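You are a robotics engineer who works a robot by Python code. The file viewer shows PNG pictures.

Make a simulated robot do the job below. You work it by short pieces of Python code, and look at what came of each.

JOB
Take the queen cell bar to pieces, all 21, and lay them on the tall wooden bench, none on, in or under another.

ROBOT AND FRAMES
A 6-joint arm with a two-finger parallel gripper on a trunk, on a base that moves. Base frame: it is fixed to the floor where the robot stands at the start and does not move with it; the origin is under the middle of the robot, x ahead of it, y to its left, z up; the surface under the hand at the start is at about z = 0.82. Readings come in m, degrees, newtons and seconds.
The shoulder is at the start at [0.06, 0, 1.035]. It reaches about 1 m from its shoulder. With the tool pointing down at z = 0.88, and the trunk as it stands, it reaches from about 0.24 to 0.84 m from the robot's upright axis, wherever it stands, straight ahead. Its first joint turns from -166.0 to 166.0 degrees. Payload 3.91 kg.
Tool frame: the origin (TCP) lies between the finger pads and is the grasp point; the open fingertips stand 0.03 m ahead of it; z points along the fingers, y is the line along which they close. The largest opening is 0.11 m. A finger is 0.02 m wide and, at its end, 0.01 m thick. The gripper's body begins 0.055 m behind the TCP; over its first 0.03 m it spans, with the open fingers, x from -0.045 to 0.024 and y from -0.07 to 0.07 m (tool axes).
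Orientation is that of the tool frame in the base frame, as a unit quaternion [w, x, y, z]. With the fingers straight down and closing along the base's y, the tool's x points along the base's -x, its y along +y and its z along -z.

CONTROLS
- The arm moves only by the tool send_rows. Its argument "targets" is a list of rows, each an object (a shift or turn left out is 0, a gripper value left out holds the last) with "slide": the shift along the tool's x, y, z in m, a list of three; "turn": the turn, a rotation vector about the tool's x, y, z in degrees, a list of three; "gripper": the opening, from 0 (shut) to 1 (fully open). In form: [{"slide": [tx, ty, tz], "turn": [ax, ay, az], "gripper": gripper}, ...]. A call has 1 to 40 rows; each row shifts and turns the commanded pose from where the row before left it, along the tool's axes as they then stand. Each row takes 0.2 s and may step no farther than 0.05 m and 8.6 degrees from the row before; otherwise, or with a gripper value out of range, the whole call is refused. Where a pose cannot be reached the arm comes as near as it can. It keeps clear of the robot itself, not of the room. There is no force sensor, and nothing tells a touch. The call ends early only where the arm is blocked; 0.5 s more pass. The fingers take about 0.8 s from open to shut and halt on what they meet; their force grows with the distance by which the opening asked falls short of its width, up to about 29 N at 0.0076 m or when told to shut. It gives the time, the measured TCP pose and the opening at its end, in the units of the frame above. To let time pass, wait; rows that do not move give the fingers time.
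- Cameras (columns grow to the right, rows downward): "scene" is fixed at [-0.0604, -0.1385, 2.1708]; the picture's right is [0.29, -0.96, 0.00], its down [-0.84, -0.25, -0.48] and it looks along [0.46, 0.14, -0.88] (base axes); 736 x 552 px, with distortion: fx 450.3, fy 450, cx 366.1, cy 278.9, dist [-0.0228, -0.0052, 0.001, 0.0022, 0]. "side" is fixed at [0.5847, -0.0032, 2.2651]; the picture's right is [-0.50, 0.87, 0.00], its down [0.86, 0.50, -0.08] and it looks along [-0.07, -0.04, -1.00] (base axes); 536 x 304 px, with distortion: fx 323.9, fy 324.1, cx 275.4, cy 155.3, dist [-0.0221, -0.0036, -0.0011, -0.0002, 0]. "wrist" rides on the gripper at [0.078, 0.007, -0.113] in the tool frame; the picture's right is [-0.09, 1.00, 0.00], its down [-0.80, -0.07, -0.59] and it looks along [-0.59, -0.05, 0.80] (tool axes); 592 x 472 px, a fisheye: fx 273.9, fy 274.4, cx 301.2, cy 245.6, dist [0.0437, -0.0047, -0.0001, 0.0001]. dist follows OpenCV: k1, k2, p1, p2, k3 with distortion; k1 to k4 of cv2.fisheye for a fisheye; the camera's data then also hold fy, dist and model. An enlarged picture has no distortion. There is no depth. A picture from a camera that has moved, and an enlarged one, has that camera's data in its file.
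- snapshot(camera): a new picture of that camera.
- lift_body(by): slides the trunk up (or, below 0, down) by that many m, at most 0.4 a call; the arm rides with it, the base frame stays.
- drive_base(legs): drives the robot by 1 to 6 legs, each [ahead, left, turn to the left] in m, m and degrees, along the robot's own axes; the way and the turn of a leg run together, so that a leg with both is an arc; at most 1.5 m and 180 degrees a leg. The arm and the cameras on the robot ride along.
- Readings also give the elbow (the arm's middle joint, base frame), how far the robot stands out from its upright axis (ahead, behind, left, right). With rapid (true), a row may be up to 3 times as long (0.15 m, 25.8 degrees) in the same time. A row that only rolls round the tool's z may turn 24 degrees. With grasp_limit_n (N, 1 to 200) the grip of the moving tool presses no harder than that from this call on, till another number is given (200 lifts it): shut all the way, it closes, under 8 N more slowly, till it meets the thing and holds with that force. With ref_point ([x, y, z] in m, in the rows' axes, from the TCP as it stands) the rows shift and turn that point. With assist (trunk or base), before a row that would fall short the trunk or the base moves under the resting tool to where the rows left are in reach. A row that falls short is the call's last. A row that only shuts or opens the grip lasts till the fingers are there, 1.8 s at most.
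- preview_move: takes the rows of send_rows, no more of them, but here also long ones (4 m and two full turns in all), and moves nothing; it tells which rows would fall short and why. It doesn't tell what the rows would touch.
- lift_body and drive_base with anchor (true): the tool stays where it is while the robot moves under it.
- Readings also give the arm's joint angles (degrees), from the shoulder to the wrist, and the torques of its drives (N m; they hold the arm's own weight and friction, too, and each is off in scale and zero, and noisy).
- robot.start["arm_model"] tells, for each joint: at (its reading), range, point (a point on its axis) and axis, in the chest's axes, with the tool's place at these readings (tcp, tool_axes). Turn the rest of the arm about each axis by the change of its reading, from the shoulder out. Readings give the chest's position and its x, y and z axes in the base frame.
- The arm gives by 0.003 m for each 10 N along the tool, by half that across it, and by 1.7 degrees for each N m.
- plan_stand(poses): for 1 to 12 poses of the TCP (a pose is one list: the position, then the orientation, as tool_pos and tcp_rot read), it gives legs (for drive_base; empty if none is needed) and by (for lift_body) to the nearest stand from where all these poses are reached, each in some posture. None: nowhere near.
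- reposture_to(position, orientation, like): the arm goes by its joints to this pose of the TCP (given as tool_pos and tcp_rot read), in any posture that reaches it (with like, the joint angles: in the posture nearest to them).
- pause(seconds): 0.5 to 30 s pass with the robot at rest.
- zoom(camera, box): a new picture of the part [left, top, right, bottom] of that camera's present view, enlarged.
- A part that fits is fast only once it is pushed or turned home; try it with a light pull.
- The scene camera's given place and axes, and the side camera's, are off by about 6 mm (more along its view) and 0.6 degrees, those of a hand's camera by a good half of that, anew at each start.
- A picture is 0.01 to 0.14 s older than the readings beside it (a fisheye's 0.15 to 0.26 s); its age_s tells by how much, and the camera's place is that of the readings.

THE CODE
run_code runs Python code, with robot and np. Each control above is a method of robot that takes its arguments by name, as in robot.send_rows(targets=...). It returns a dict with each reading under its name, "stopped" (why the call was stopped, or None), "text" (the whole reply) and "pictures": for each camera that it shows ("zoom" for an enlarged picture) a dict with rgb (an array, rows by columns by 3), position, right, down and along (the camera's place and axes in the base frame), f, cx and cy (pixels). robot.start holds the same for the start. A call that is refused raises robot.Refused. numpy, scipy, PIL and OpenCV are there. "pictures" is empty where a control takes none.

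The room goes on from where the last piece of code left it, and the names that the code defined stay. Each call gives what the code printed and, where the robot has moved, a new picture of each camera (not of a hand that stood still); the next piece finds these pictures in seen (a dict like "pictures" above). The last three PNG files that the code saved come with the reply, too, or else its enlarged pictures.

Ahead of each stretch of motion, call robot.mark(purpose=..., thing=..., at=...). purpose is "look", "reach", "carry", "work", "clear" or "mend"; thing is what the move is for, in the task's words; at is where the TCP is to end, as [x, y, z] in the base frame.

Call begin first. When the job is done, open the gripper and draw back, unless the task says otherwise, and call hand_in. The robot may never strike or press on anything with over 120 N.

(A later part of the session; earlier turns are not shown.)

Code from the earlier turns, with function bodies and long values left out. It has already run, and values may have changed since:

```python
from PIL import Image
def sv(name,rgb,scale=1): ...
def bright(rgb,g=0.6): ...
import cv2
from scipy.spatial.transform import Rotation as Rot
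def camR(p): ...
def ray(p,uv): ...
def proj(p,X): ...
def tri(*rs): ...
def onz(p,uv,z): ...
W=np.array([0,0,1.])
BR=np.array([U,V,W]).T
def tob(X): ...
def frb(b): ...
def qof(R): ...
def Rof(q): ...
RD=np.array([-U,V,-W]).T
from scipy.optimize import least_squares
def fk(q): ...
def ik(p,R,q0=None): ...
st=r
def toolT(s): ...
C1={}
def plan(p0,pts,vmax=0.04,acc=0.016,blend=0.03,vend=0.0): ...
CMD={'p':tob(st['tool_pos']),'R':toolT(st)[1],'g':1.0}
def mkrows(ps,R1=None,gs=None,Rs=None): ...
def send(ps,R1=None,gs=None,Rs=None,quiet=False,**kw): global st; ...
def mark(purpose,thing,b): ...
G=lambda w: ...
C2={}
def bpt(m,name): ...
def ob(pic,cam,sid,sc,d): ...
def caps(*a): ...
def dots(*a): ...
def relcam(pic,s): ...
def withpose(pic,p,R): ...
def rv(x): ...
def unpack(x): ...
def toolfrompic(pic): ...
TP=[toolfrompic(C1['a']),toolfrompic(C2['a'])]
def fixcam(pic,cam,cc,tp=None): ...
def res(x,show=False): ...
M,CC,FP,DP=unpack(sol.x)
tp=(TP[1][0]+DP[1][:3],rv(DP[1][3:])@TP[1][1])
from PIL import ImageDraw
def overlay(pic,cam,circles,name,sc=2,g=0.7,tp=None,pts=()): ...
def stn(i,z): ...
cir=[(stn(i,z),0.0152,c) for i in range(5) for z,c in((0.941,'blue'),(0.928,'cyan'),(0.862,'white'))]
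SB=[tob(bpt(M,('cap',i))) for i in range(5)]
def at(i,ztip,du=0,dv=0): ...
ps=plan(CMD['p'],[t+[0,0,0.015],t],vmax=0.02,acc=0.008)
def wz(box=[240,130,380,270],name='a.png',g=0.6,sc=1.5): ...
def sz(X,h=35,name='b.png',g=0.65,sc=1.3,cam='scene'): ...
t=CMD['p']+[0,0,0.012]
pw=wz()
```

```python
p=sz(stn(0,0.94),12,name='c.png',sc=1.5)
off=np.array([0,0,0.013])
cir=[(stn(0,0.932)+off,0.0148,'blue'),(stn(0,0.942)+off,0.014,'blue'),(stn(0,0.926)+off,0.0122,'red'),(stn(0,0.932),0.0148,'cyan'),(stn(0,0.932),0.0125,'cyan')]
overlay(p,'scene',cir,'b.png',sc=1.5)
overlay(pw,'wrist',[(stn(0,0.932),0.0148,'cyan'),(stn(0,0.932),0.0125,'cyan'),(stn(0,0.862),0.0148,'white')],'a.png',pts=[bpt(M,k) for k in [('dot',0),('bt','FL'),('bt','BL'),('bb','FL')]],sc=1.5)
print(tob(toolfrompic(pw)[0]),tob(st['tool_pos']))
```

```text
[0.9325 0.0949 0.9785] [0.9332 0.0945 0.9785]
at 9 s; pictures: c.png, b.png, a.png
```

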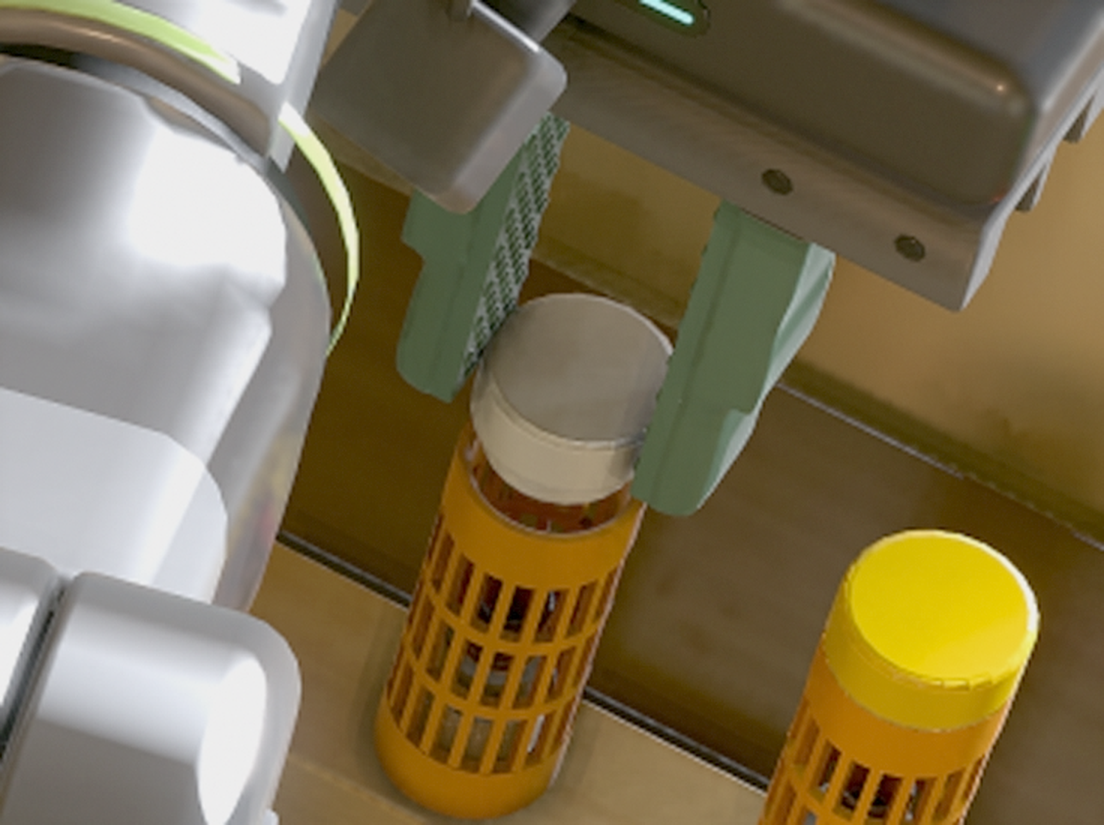

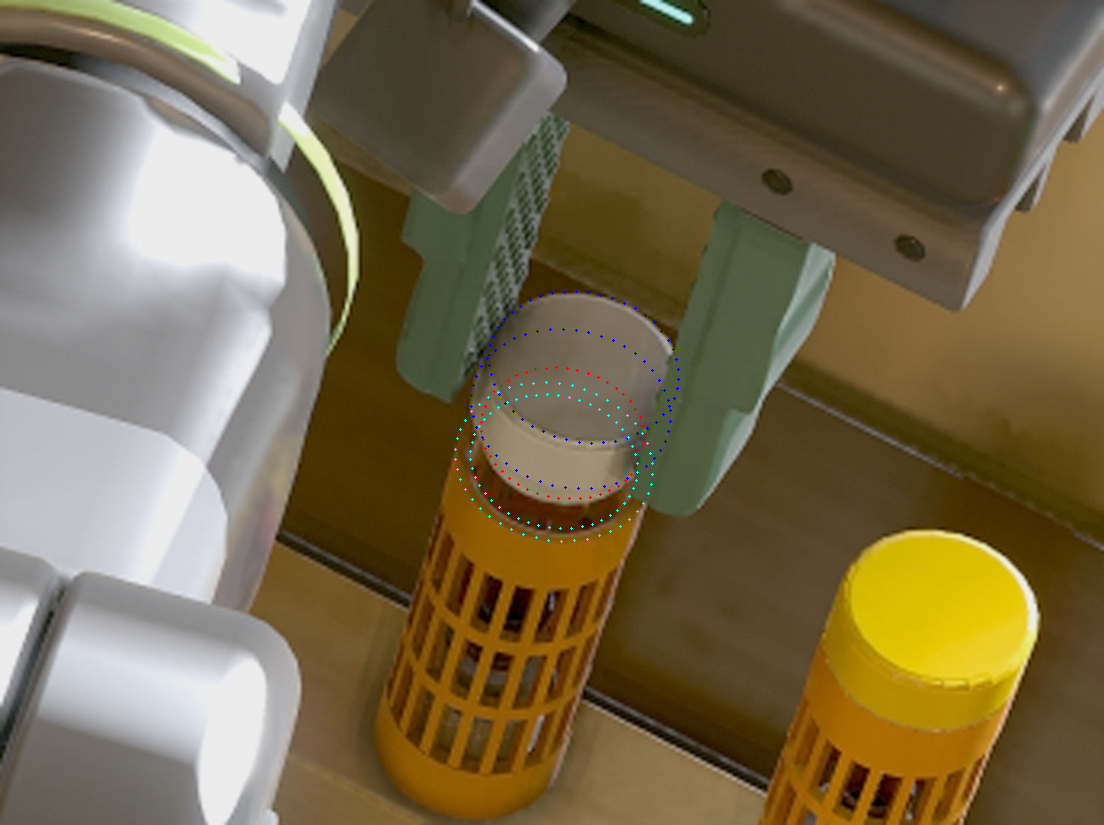

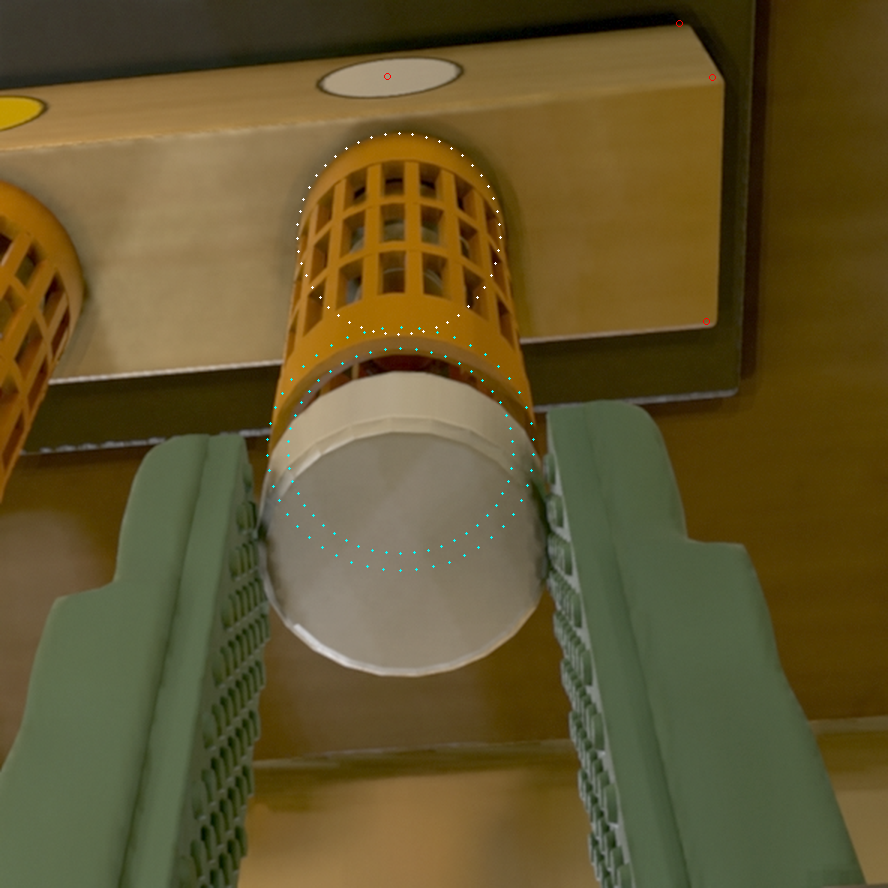

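```python
from scipy.ndimage import gaussian_filter
def ortho(p,u0,u1,v0,v1,z,res_=0.0005):
    uu,vv=np.meshgrid(np.arange(u1,u0,-res_),np.arange(v1,v0,-res_),indexing='ij')
    X=np.c_[uu.ravel(),vv.ravel(),np.full(uu.size,z)]@BR.T
    q=proj(p,X).astype(np.float32)
    return cv2.remap(np.ascontiguousarray(p['rgb']),q[:,0].reshape(uu.shape),q[:,1].reshape(uu.shape),cv2.INTER_LINEAR)
tp0=(TP[0][0]+DP[0][:3],rv(DP[0][3:])@TP[0][1])
A=fixcam(C1['a'],'wrist',CC,tp0)
print(tob(onz(A,(750/1.5,150/1.5),0.82)))
wn=robot.zoom(camera='wrist',box=[50,60,170,180])['pictures']['zoom']
sn=robot.zoom(camera='scene',box=[450,265,550,340])['pictures']['zoom']
dn=robot.zoom(camera='side',box=[140,110,240,170])['pictures']['zoom']
Bs=fixcam(sn,'scene',CC);Bd=fixcam(dn,'side',CC);Bw=fixcam(wn,'wrist',CC)
box=(0.72,0.81,-0.17,-0.09)
sv('a.png',np.hstack([bright(ortho(p,*box,0.82)) for p in(A,Bs,Bd,Bw)]),2)
def hp(im):
    g=im.astype(float);g=np.log(g[...,1]+5)+np.log(g[...,2]+5);g=gaussian_filter(g,2)-gaussian_filter(g,10);g-=g.mean();return g/np.linalg.norm(g)
for nm,(p,q) in {'w-s':(A,Bs),'w-d':(A,Bd),'w-w':(A,Bw),'s-w2':(Bs,Bw)}.items():
    zz=np.arange(0.805,0.835,0.001);c=[(hp(ortho(p,*box,z))*hp(ortho(q,*box,z))).sum() for z in zz];print(nm,zz[np.argmax(c)],max(c))
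```

```text
[ 0.7566 -0.1187  0.82  ]
w-s 0.8200000000000001 0.10455769982052183
w-d 0.8200000000000001 0.07437822929133932
w-w 0.8260000000000001 0.02673982578502073
s-w2 0.805 0.1604887033358708
at 9 s; pictures: a.png
```

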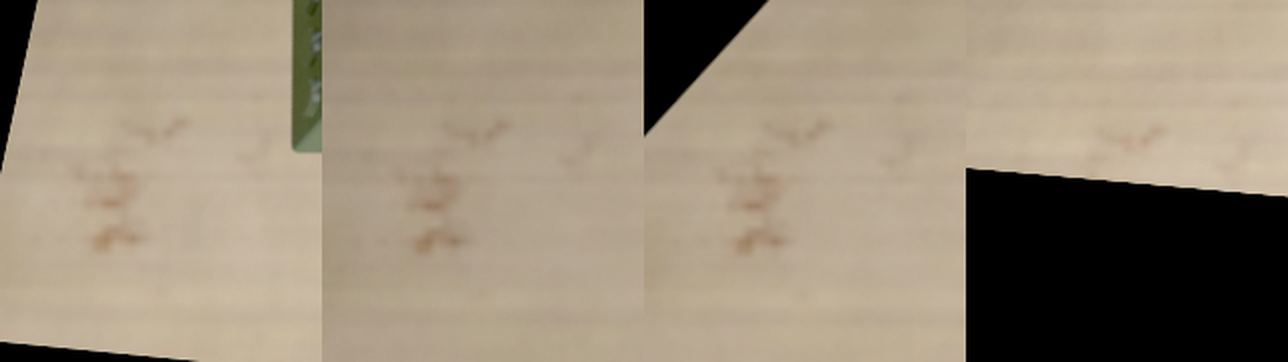

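```python
COLV=[-0.029+(2-i)*0.075 for i in range(5)]
ROWU={'cage':0.62,'cap':0.70,'cup':0.76,'holder':0.82}
def carry_path(t,up,zmid=None,drop=0.035):
    p=CMD['p'];a=p+[0,0,up];b=np.array([t[0],t[1],t[2]+drop])
    mid=np.array([p[0]-0.06,p[1]+(t[1]-p[1])*0.06/(p[0]-t[0]),a[2]])
    return [a,mid,b,np.array(t,float)]
t=np.array([ROWU['cap'],COLV[0],0.8600])
mark('carry','white cap',t)
ps=plan(CMD['p'],carry_path(t+[0,0,0.002],0.012),blend=[0.012,0.05,0.03],vend=0.004)+[t]
print(np.array(ps))
send(ps)
pw=wz();psn=sz(frb([t[0],t[1],0.83]),20)
```

```text
[[0.933  0.0947 0.9836]
 [0.9201 0.0961 0.9882]
 [0.8916 0.0994 0.9872]
 [0.8543 0.1036 0.9763]
 [0.8189 0.1076 0.9591]
 [0.7839 0.1115 0.9408]
 [0.7493 0.1154 0.9227]
 [0.7208 0.1187 0.9074]
 [0.7042 0.1205 0.8882]
 [0.7001 0.121  0.8707]
 [0.7    0.121  0.862 ]
 [0.7    0.121  0.86  ]]
t 12.0 n 12 cmd [0.7   0.121 0.86 ] err mm [-0.   3.   1.3] deg [-0.24  0.08  0.11] w 0.0287 tq [0.51, -21.45, 0.99, -4.65, -0.7, -0.11, -0.03] stop None
at 12 s; pictures: scene, wrist, side, a.png, b.png
```

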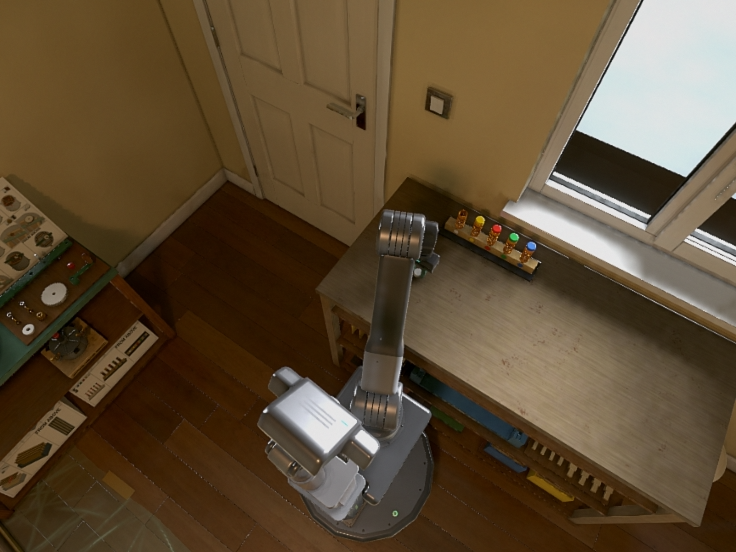

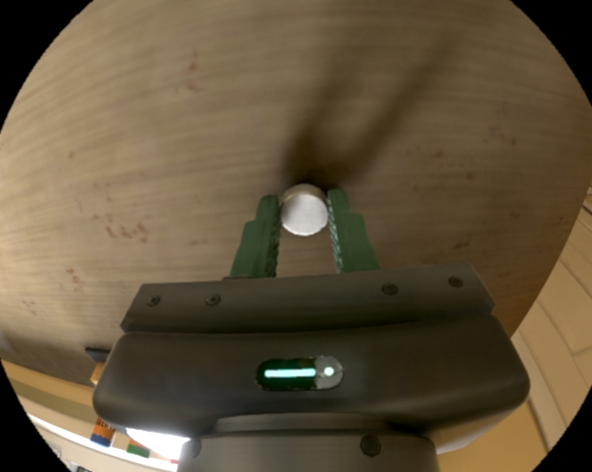

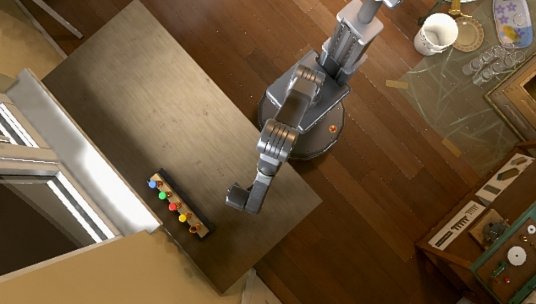

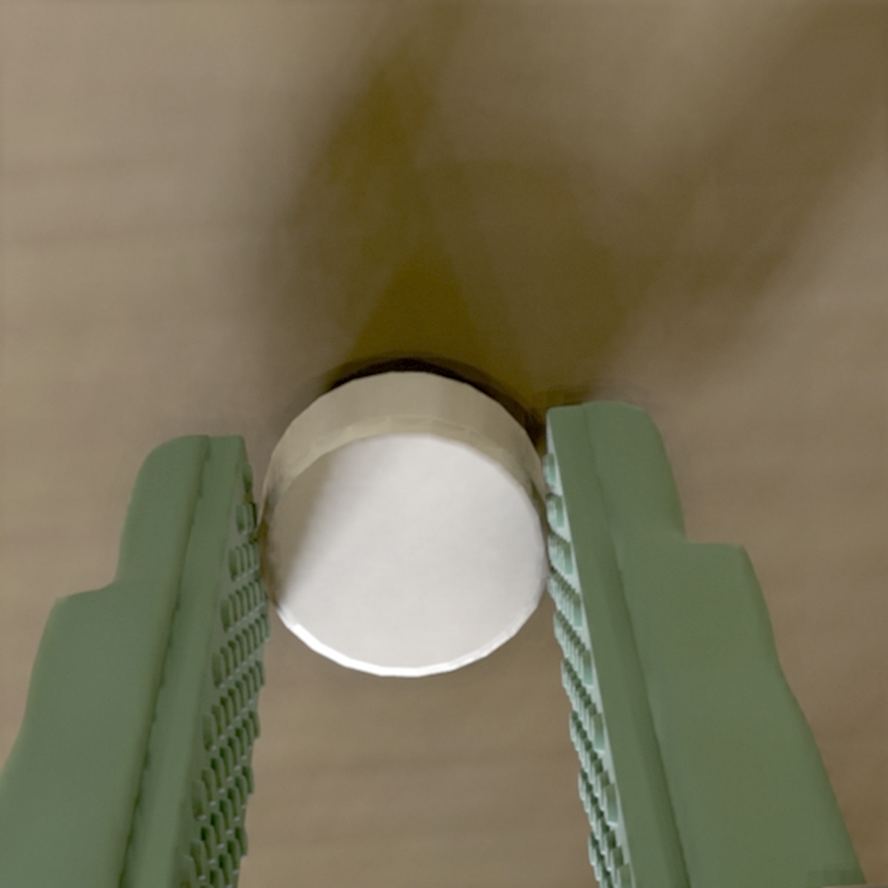

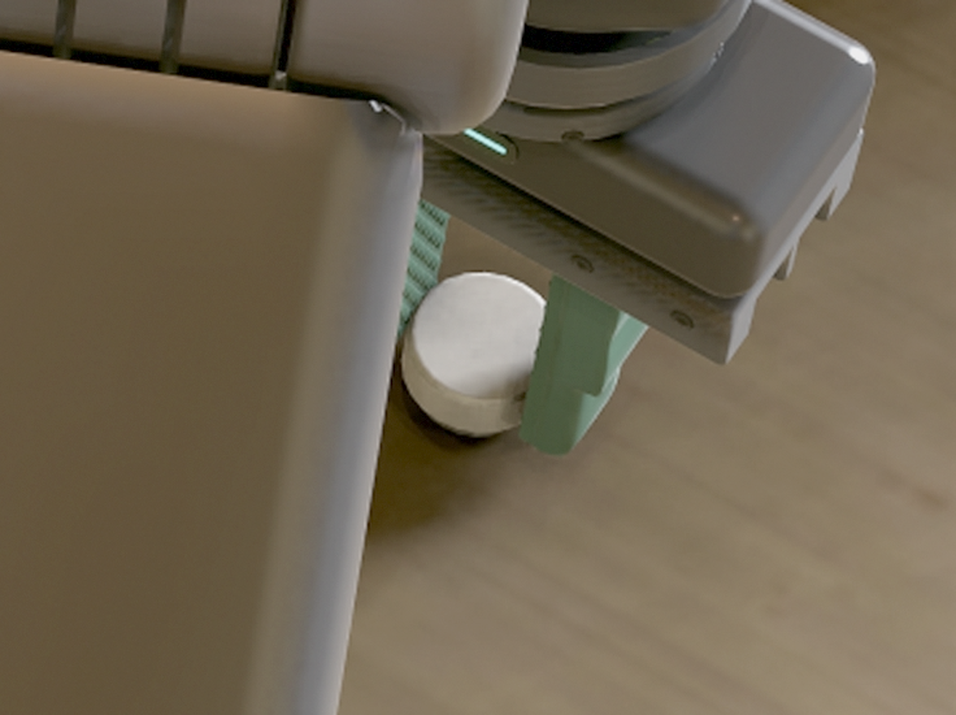

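```python
print(st['joint angles'])
mark('clear','white cap',CMD['p'])
send([CMD['p']],gs=[G(0.046)])
print(st['joint angles'])
pw=wz()
```

```text
[-24.9, 48.2, 0.0, 87.3, -0.3, 44.7, 24.6]
t 12.8 n 1 cmd [0.7   0.121 0.86 ] err mm [-0.   3.   1.6] deg [-0.26  0.19  0.11] w 0.0457 tq [0.42, -21.18, 0.79, -4.6, -0.7, -0.01, 0.09] stop None
[-24.9, 48.2, 0.0, 87.2, -0.3, 44.8, 24.7]
at 13 s; pictures: scene, wrist, side, a.png
```

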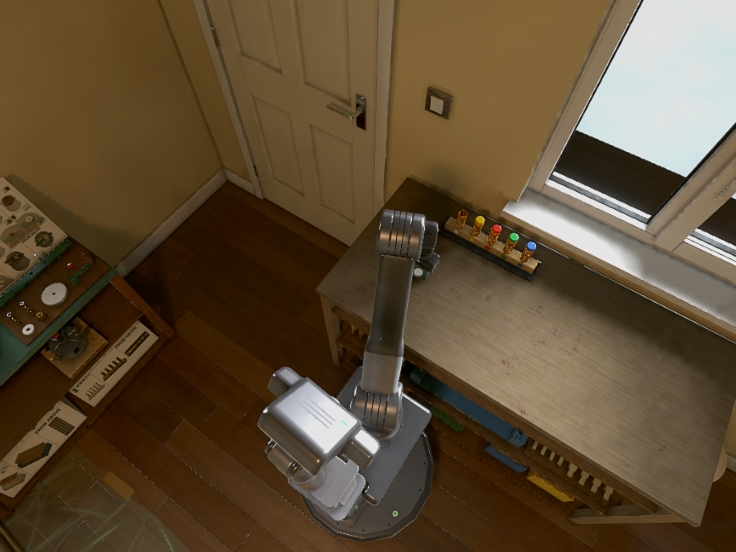

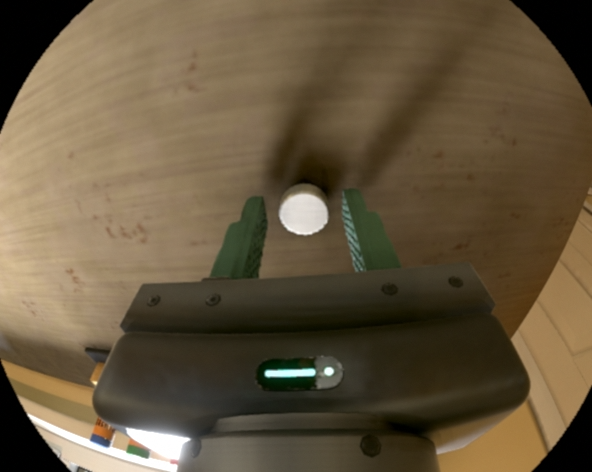

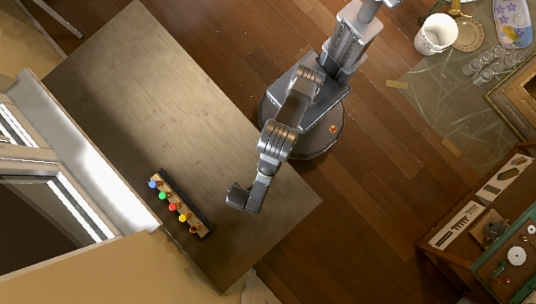

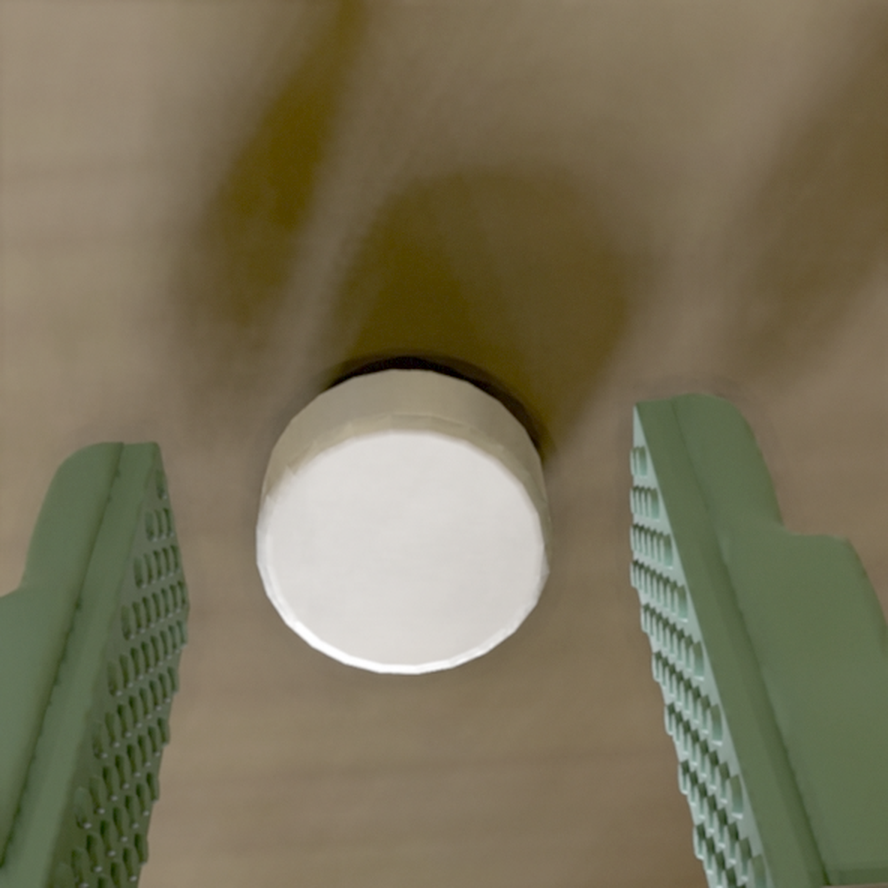

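```python
def wrist_zoom_at(X,h=25,tp=None):
    base=robot.start['pictures']['wrist']
    c=proj(fixcam(base,'wrist',CC,tp or toolT(st)),X)[0]
    if not(h<c[0]<592-h and h<c[1]<472-h): return None
    return robot.zoom(camera='wrist',box=[int(c[0]-h),int(c[1]-h),int(c[0]+h),int(c[1]+h)])['pictures']['zoom']
def finddot(pic,p,i,res_=0.0002,H=0.02):
    X0=bpt(M,('dot',i));ev=bpt(M,('dot',0))-bpt(M,('dot',4));ev/=np.linalg.norm(ev)
    a=np.arange(-H,H+1e-9,res_);zz,vv=np.meshgrid(a,a,indexing='ij')
    X=X0+vv.reshape(-1,1)*ev+zz.reshape(-1,1)*W
    q=proj(p,X).astype(np.float32)
    im=cv2.remap(np.ascontiguousarray(pic['rgb']),q[:,0].reshape(zz.shape),q[:,1].reshape(zz.shape),cv2.INTER_LINEAR,borderMode=cv2.BORDER_REPLICATE)
    g=np.log(im.astype(float).max(2)+5).astype(np.float32)
    b=np.arange(-0.0125,0.0125+1e-9,res_);r_=np.hypot(*np.meshgrid(b,b))
    T=-np.exp(-((r_-RDOT)/0.0005)**2)*2+np.exp(-((r_-RDOT-0.0013)/0.0005)**2)+np.exp(-((r_-RDOT+0.0013)/0.0005)**2)
    T-=T.mean()*(np.abs(r_-RDOT)<0.002)*T.size/(np.abs(r_-RDOT)<0.002).sum()
    c=cv2.matchTemplate(g,T.astype(np.float32),cv2.TM_CCORR)
    k=np.unravel_index(np.argmax(c),c.shape);o=(np.array(k)-(np.array(c.shape)-1)/2)*res_
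    return proj(p,X0+o[1]*ev+o[0]*W)[0],c.max()/np.abs(T).sum(),o,im
RDOT=0.0102
def locate(show=False,which=range(5)):
    tp=toolT(st);obs=[];ims=[]
    for i in which:
        pic=wrist_zoom_at(bpt(M,('dot',i)),tp=tp)
        if pic is None: continue
        uv,sc,o,im=finddot(pic,fixcam(pic,'wrist',CC,tp),i);ims.append(im)
        if show: print(i,round(sc,3),o*1000)
        if sc>0.05: obs.append((pic,i,uv))
    def f(x):
        t=(tp[0]+x[:3],rv(x[3:])@tp[1])
        return np.r_[np.concatenate([(proj(fixcam(pic,'wrist',CC,t),bpt(M,('dot',i)))[0]-uv)/pic['f']/0.0008 for pic,i,uv in obs]),x[:3]/0.0012,x[3:]/0.002]
    s=least_squares(f,np.zeros(6),x_scale=0.001,loss='soft_l1')
    t=(tp[0]+s.x[:3],rv(s.x[3:])@tp[1])
    if show: sv('c.png',bright(np.hstack(ims)));print('res',s.fun.round(1))
    print('located',tob(t[0]),'- read mm',(tob(s.x[:3])*1000).round(1),'- cmd mm',((tob(t[0])-CMD['p'])*1000).round(1),'tilt',tob(np.degrees(Rot.from_matrix(t[1]@RD.T).as_rotvec())).round(2),len(obs))
    return t
def reach_path(t,up,clear_u=0.87):
    p=CMD['p'];t=np.array(t,float)
    f=(clear_u-p[0])/(t[0]-p[0])
    return [p+[0,0,up],np.array([clear_u,p[1]+(t[1]-p[1])*min(1,f*1.15),t[2]+0.014]),t+[0,0,0.014],t]
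t=at(1,0.947)
mark('reach','yellow cap',at(1,0.9345))
ps=plan(CMD['p'],reach_path(t,0.03),blend=[0.02,0.05,0.014]);print(np.array(ps))
send(ps)
T=locate(True);pw=wz()
```

```text
[[0.7    0.121  0.8678]
 [0.7042 0.1192 0.8876]
 [0.7213 0.1118 0.9026]
 [0.7508 0.099  0.9202]
 [0.7825 0.0853 0.939 ]
 [0.8142 0.0716 0.9578]
 [0.8463 0.058  0.976 ]
 [0.8797 0.0462 0.9883]
 [0.9075 0.0389 0.991 ]
 [0.9267 0.0345 0.9903]
 [0.9345 0.0328 0.9817]
 [0.935  0.0327 0.977 ]]
t 15.6 n 12 cmd [0.935  0.0327 0.977 ] err mm [1.  0.5 1.2] deg [-0.26  0.19  0.11] w 0.0457 tq [-0.09, -29.91, 0.83, -7.95, -1.05, -0.08, 0.07] stop None
0 0.331 [ 1.7 -0.5]
1 0.333 [1.3 0.5]
2 0.292 [0.9 1.1]
3 0.306 [0.7 1.7]
4 0.279 [0.3 2.1]
res [ 0.4 -0.2 -0.4  0.   0.   0.1  0.  -0.  -0.1  0.2 -0.6 -0.   1.6 -0.2  0.2  0.5]
located [0.9353 0.0329 0.9801] - read mm [-0.7 -0.3  1.9] - cmd mm [0.3 0.2 3.1] tilt [-0.29  0.21  0.16] 5
at 16 s; pictures: scene, wrist, side, c.png, a.png
```

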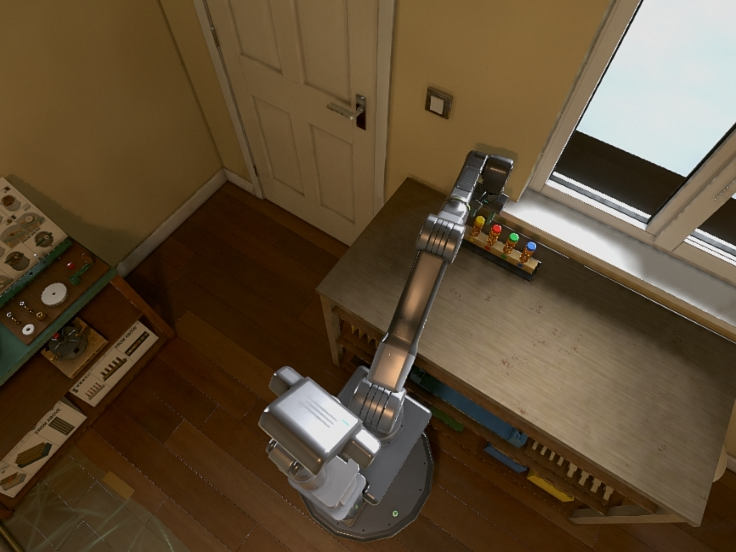

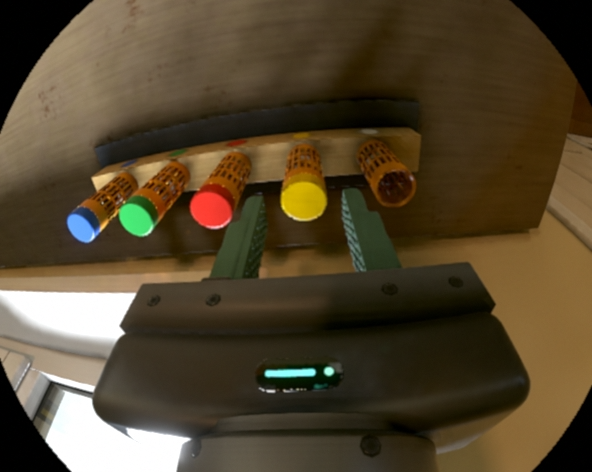

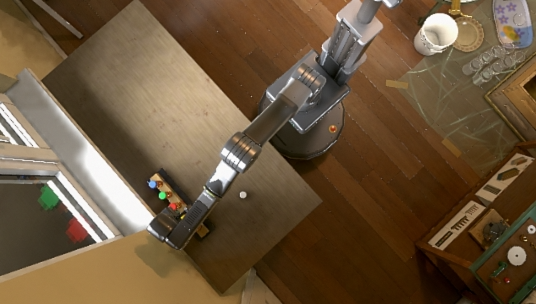

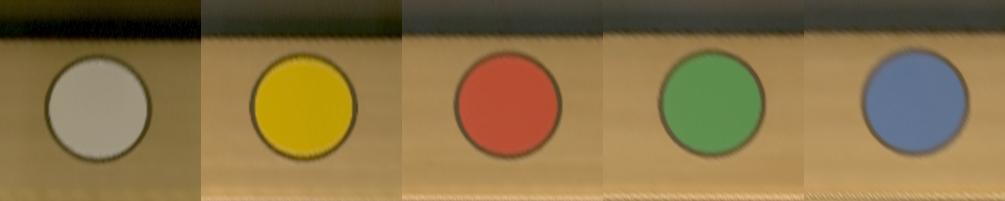

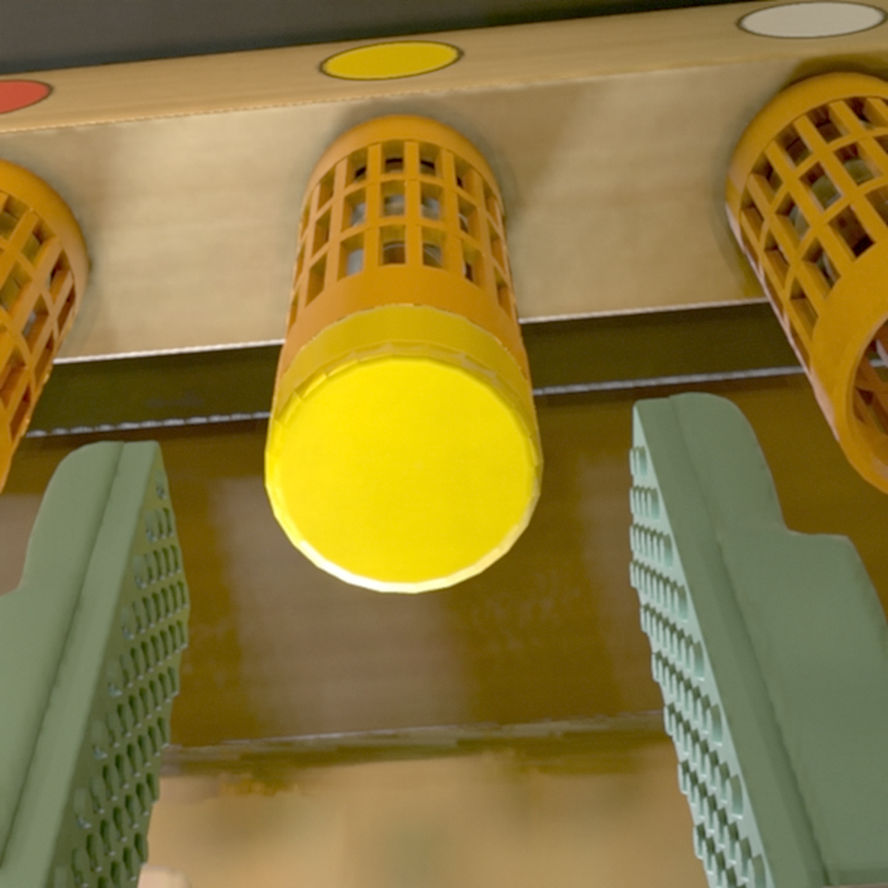

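```python
def to_located(T,b): return CMD['p']+(np.array(b)-tob(T[0]))
t=to_located(T,at(1,0.9355))
ps=plan(CMD['p'],[t],vmax=0.02,acc=0.008)
send(ps+[t],gs=[None]*len(ps)+[0],grasp_limit_n=15)
GZ=st['tool_pos'][2];Tg=locate()
def pull(h,thing):
    p=CMD['p'].copy();mark('work',thing,p+[0,0,h])
    ps=[p+[0,0,d] for d in(0.002,0.005,0.009)]
    ps+=plan(ps[-1],[p+[0,0,h]],vmax=0.018,acc=0.012)
    send(ps)
pull(0.018,'yellow cap')
pw=wz()
```

```text
t 18.4 n 5 cmd [0.9347 0.0324 0.9624] err mm [0.1 0.3 1.5] deg [-0.13  0.1   0.11] w 0.0286 tq [0.36, -29.33, 0.9, -7.82, -0.96, -0.12, 0.04] stop None
located [0.9351 0.0327 0.9639] - read mm [ 0.3 -0.  -0. ] - cmd mm [0.4 0.3 1.5] tilt [-0.15  0.09  0.18] 5
t 19.8 n 5 cmd [0.9347 0.0324 0.9804] err mm [0.8 1.6 1.5] deg [-0.13  0.1   0.11] w 0.0286 tq [0.14, -29.11, 0.52, -8.73, -1.09, 0.01, 0.03] stop None
at 20 s; pictures: scene, wrist, side, a.png
```

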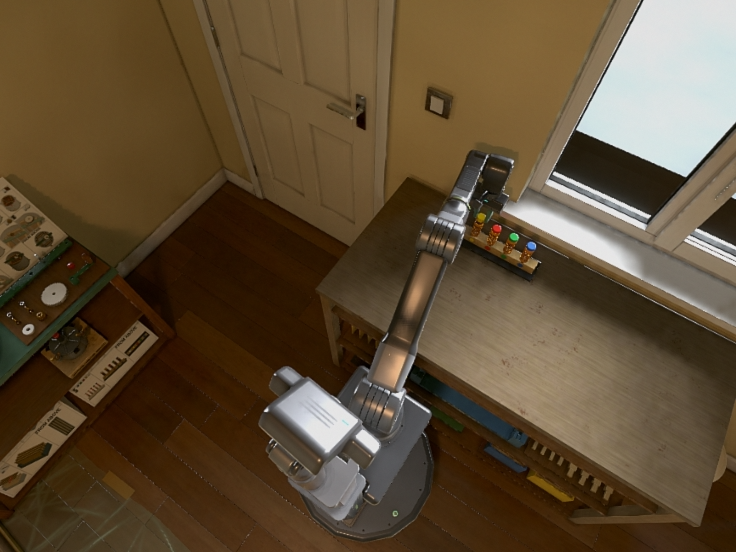

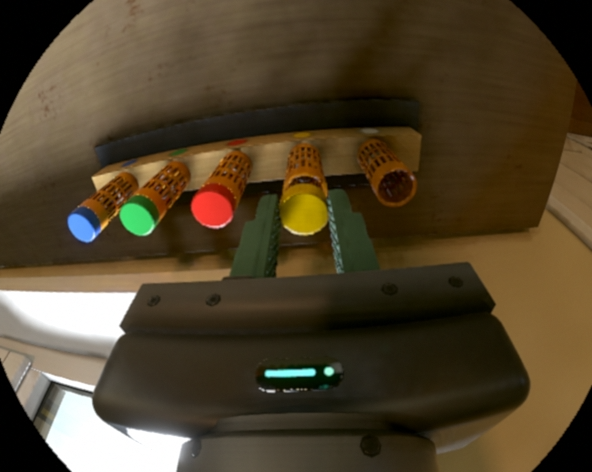

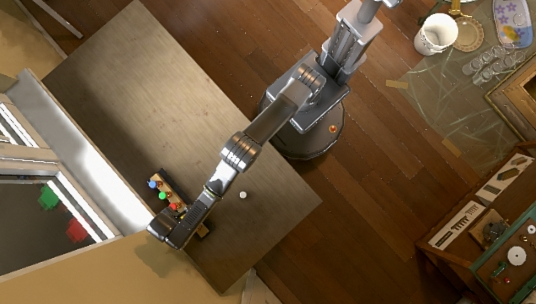

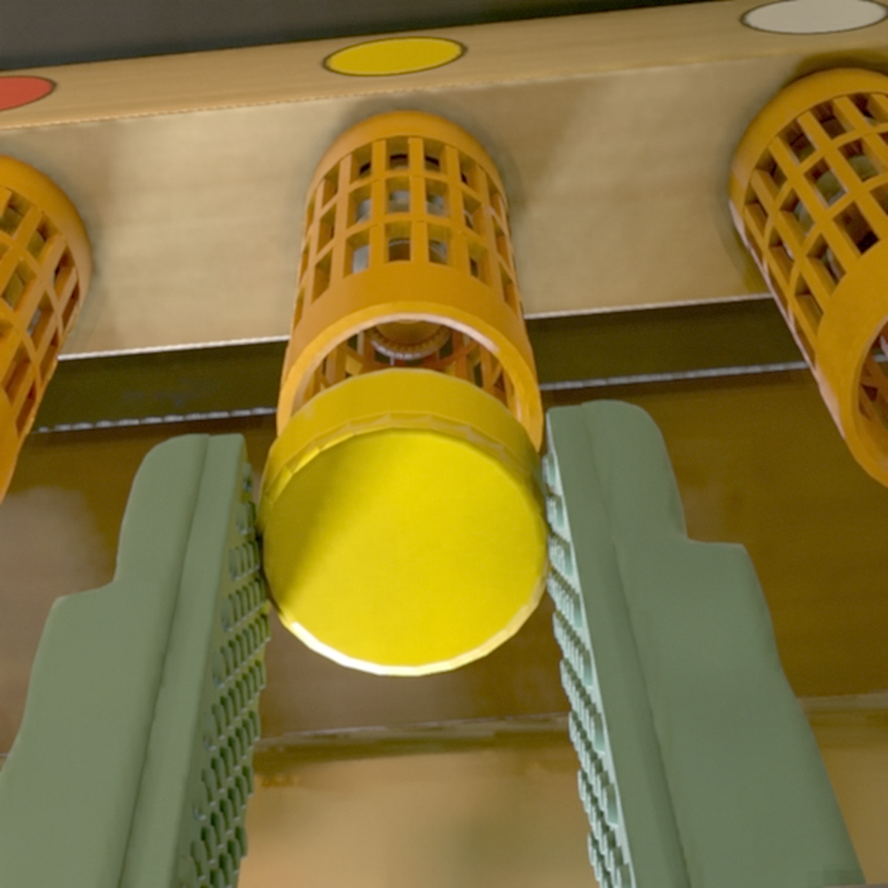

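```python
OFF=np.array([0.0004,0.0003,0.0015])
def place(thing,t,up=0.008,wopen=0.046,drop=0.035):
    t=np.array(t,float);mark('carry',thing,t+OFF)
    ps=plan(CMD['p'],carry_path(t+[0,0,0.002],up,drop=drop),blend=[0.012,0.05,0.03],vend=0.004)+[t]
    send(ps)
    mark('clear',thing,t+OFF)
    send([t],gs=[G(wopen)])
def reach(thing,t,up=0.03,over=0.026,w=None):
    t=np.array(t,float);mark('reach',thing,t);t=t-OFF;p=CMD['p']
    cu=0.875;f=(cu-p[0])/(t[0]-p[0])
    pts=[p+[0,0,up],np.array([cu,p[1]+(t[1]-p[1])*min(1,f*1.15),t[2]+over]),t+[0,0,over],t]
    ps=plan(p,pts,blend=[0.02,0.05,0.016])
    gs=None
    if w is not None: gs=[None]*3+[G(w)]*(len(ps)-3)
    send(ps,gs=gs)
place('yellow cap',[ROWU['cap'],COLV[1],0.8587])
pw=wz(name='b.png',sc=1)
reach('red cap',at(2,0.9345))
T=locate();pw=wz()
```

```text
t 22.5 n 12 cmd [0.7    0.046  0.8587] err mm [0.3 0.3 0.5] deg [-0.13  0.1   0.11] w 0.0286 tq [-0.26, -20.29, 0.56, -4.57, -0.76, 0.09, 0.08] stop None
t 23.3 n 1 cmd [0.7    0.046  0.8587] err mm [0.2 1.  0.7] deg [-0.13  0.1   0.11] w 0.0457 tq [0.5, -20.81, 0.93, -4.94, -0.69, -0.03, -0.01] stop None
t 26.3 n 13 cmd [ 0.9348 -0.0295  0.963 ] err mm [-1.7  0.7  0.7] deg [-0.13  0.1   0.11] w 0.0457 tq [-0.02, -28.62, 0.93, -8.37, -0.99, -0.13, 0.04] stop None
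located [ 0.9341 -0.0291  0.9656] - read mm [ 0.9 -0.3  1.9] - cmd mm [-0.8  0.4  2.6] tilt [-0.18  0.08  0.17] 5
at 26 s; pictures: scene, wrist, side, b.png, a.png
```

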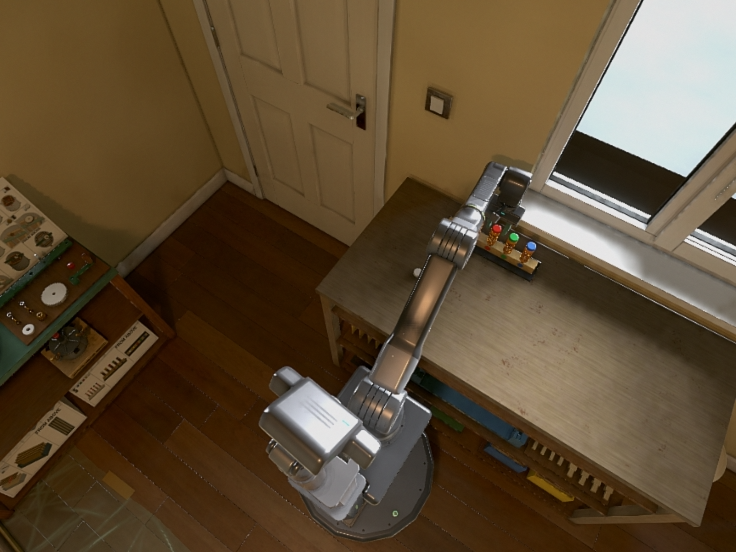

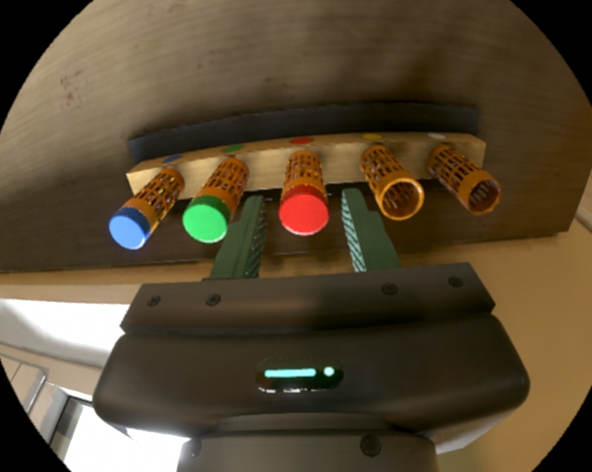

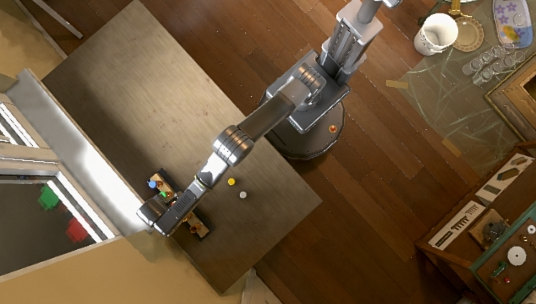

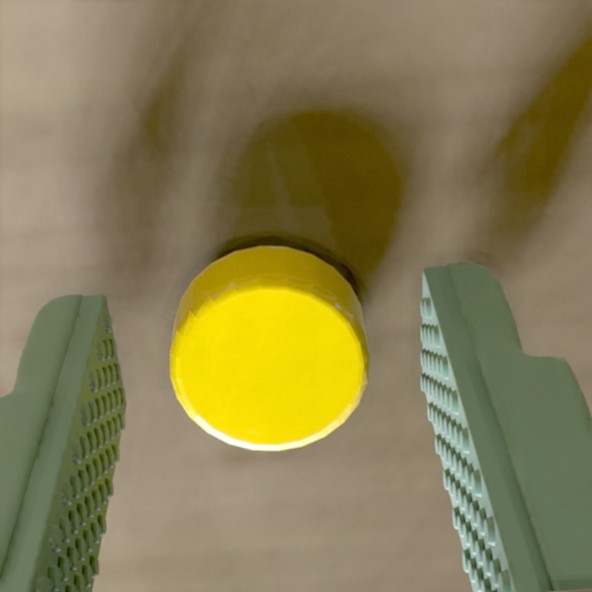

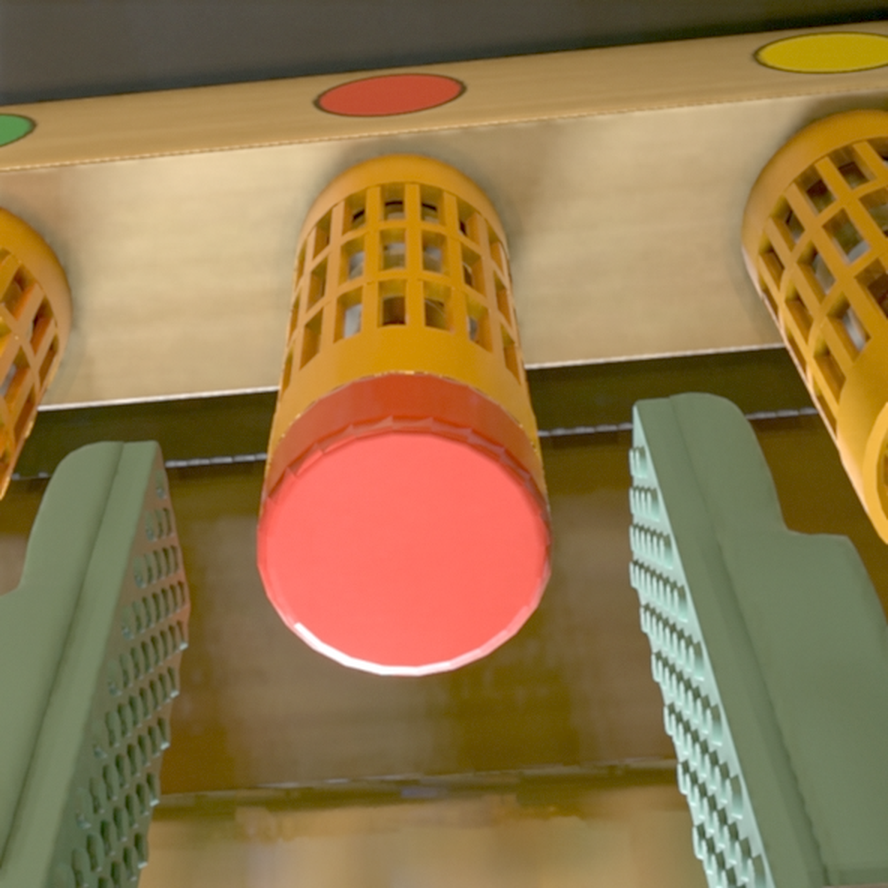

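```python
def grip(f=15): send([CMD['p']],gs=[0],grasp_limit_n=f)
grip();pull(0.018,'red cap');pw=wz(sc=1)
```

```text
t 28.1 n 1 cmd [ 0.9348 -0.0295  0.963 ] err mm [-1.4  0.4  1. ] deg [-0.28  0.3  -0.01] w 0.0281 tq [-0.26, -29.11, 1.16, -7.81, -0.98, -0.09, 0.11] stop None
t 29.3 n 5 cmd [ 0.9348 -0.0295  0.981 ] err mm [ 0.2 -0.1  1.9] deg [-0.28  0.3  -0.01] w 0.0281 tq [-0.01, -28.57, 1.02, -8.49, -1.0, 0.09, 0.02] stop None
at 29 s; pictures: scene, wrist, side, a.png
```

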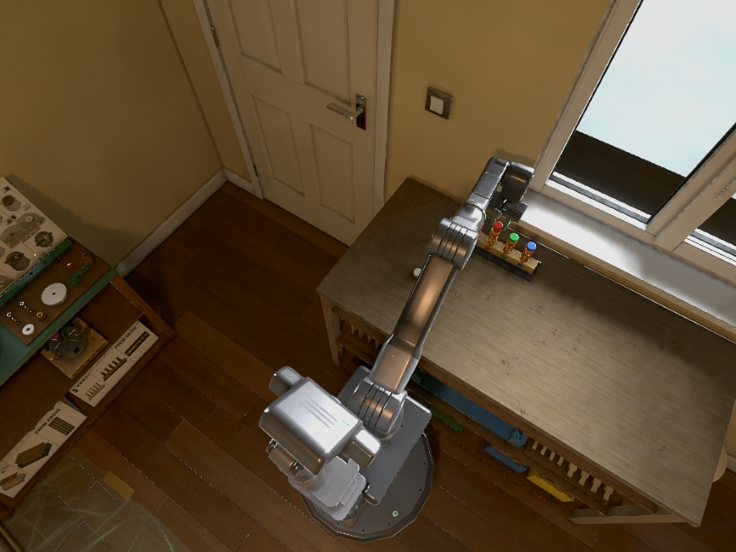

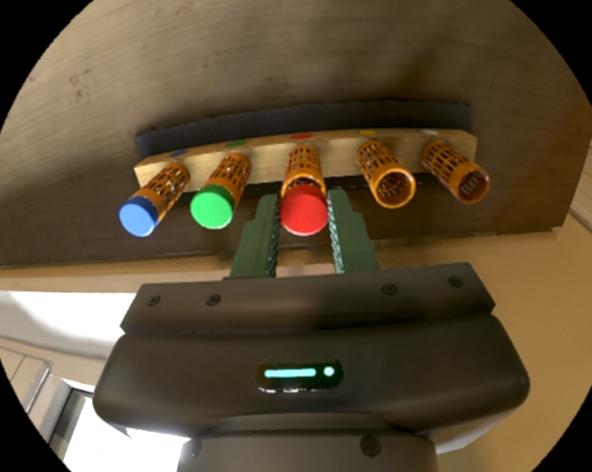

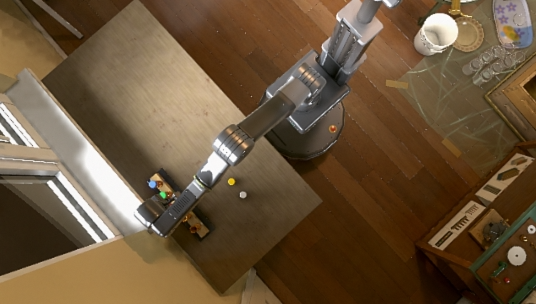

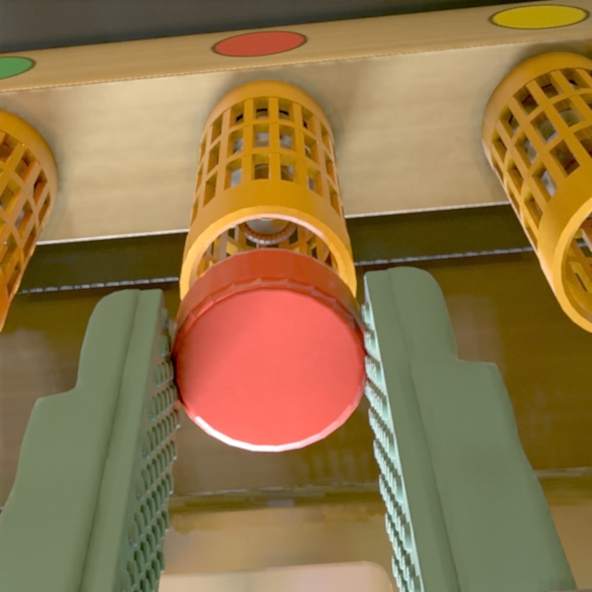

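```python
def centred(i,ztip,tol=0.0012,ztol=0.0025):
    T=locate();e=tob(T[0])-at(i,ztip);print('off mm',(e*1000).round(1))
    return abs(e[1])<tol and abs(e[0])<0.003 and abs(e[2])<ztol
place('red cap',[ROWU['cap'],COLV[2],0.8590])
pw=wz(name='b.png',sc=0.8)
reach('green cap',at(3,0.9345))
if centred(3,0.9345):
    grip();pull(0.018,'green cap')
pw=wz(sc=1)
```

```text
t 32.0 n 12 cmd [ 0.7   -0.029  0.859] err mm [-0.7  1.4  2. ] deg [-0.26  0.19  0.11] w 0.0281 tq [0.43, -20.76, 0.96, -4.21, -0.59, -0.04, -0.01] stop None
t 32.8 n 1 cmd [ 0.7   -0.029  0.859] err mm [-0.7  0.8  2.4] deg [-0.26  0.19  0.11] w 0.0457 tq [0.24, -20.5, 0.97, -4.56, -0.68, -0.01, 0.01] stop None
t 36.5 n 13 cmd [ 0.9351 -0.0913  0.963 ] err mm [0.3 2.8 1.8] deg [-0.26  0.19  0.11] w 0.0457 tq [0.41, -29.35, 0.71, -8.17, -1.0, -0.05, 0.06] stop None
located [ 0.9355 -0.0911  0.9652] - read mm [ 0.1 -2.6  0.4] - cmd mm [0.4 0.2 2.2] tilt [-0.27  0.2   0.15] 5
off mm [-0.  -0.1  0.7]
t 37.6 n 1 cmd [ 0.9351 -0.0913  0.963 ] err mm [-0.1  1.   2.2] deg [-0.04  0.23  0.11] w 0.0286 tq [-0.04, -29.1, 0.7, -8.83, -1.03, -0.05, 0.01] stop None
t 38.9 n 5 cmd [ 0.9351 -0.0913  0.981 ] err mm [-0.6  1.2  2.2] deg [-0.05  0.34  0.11] w 0.0282 tq [0.17, -29.15, 0.71, -8.64, -0.94, 0.02, 0.02] stop None
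at 39 s; pictures: scene, wrist, side, b.png, a.png
```

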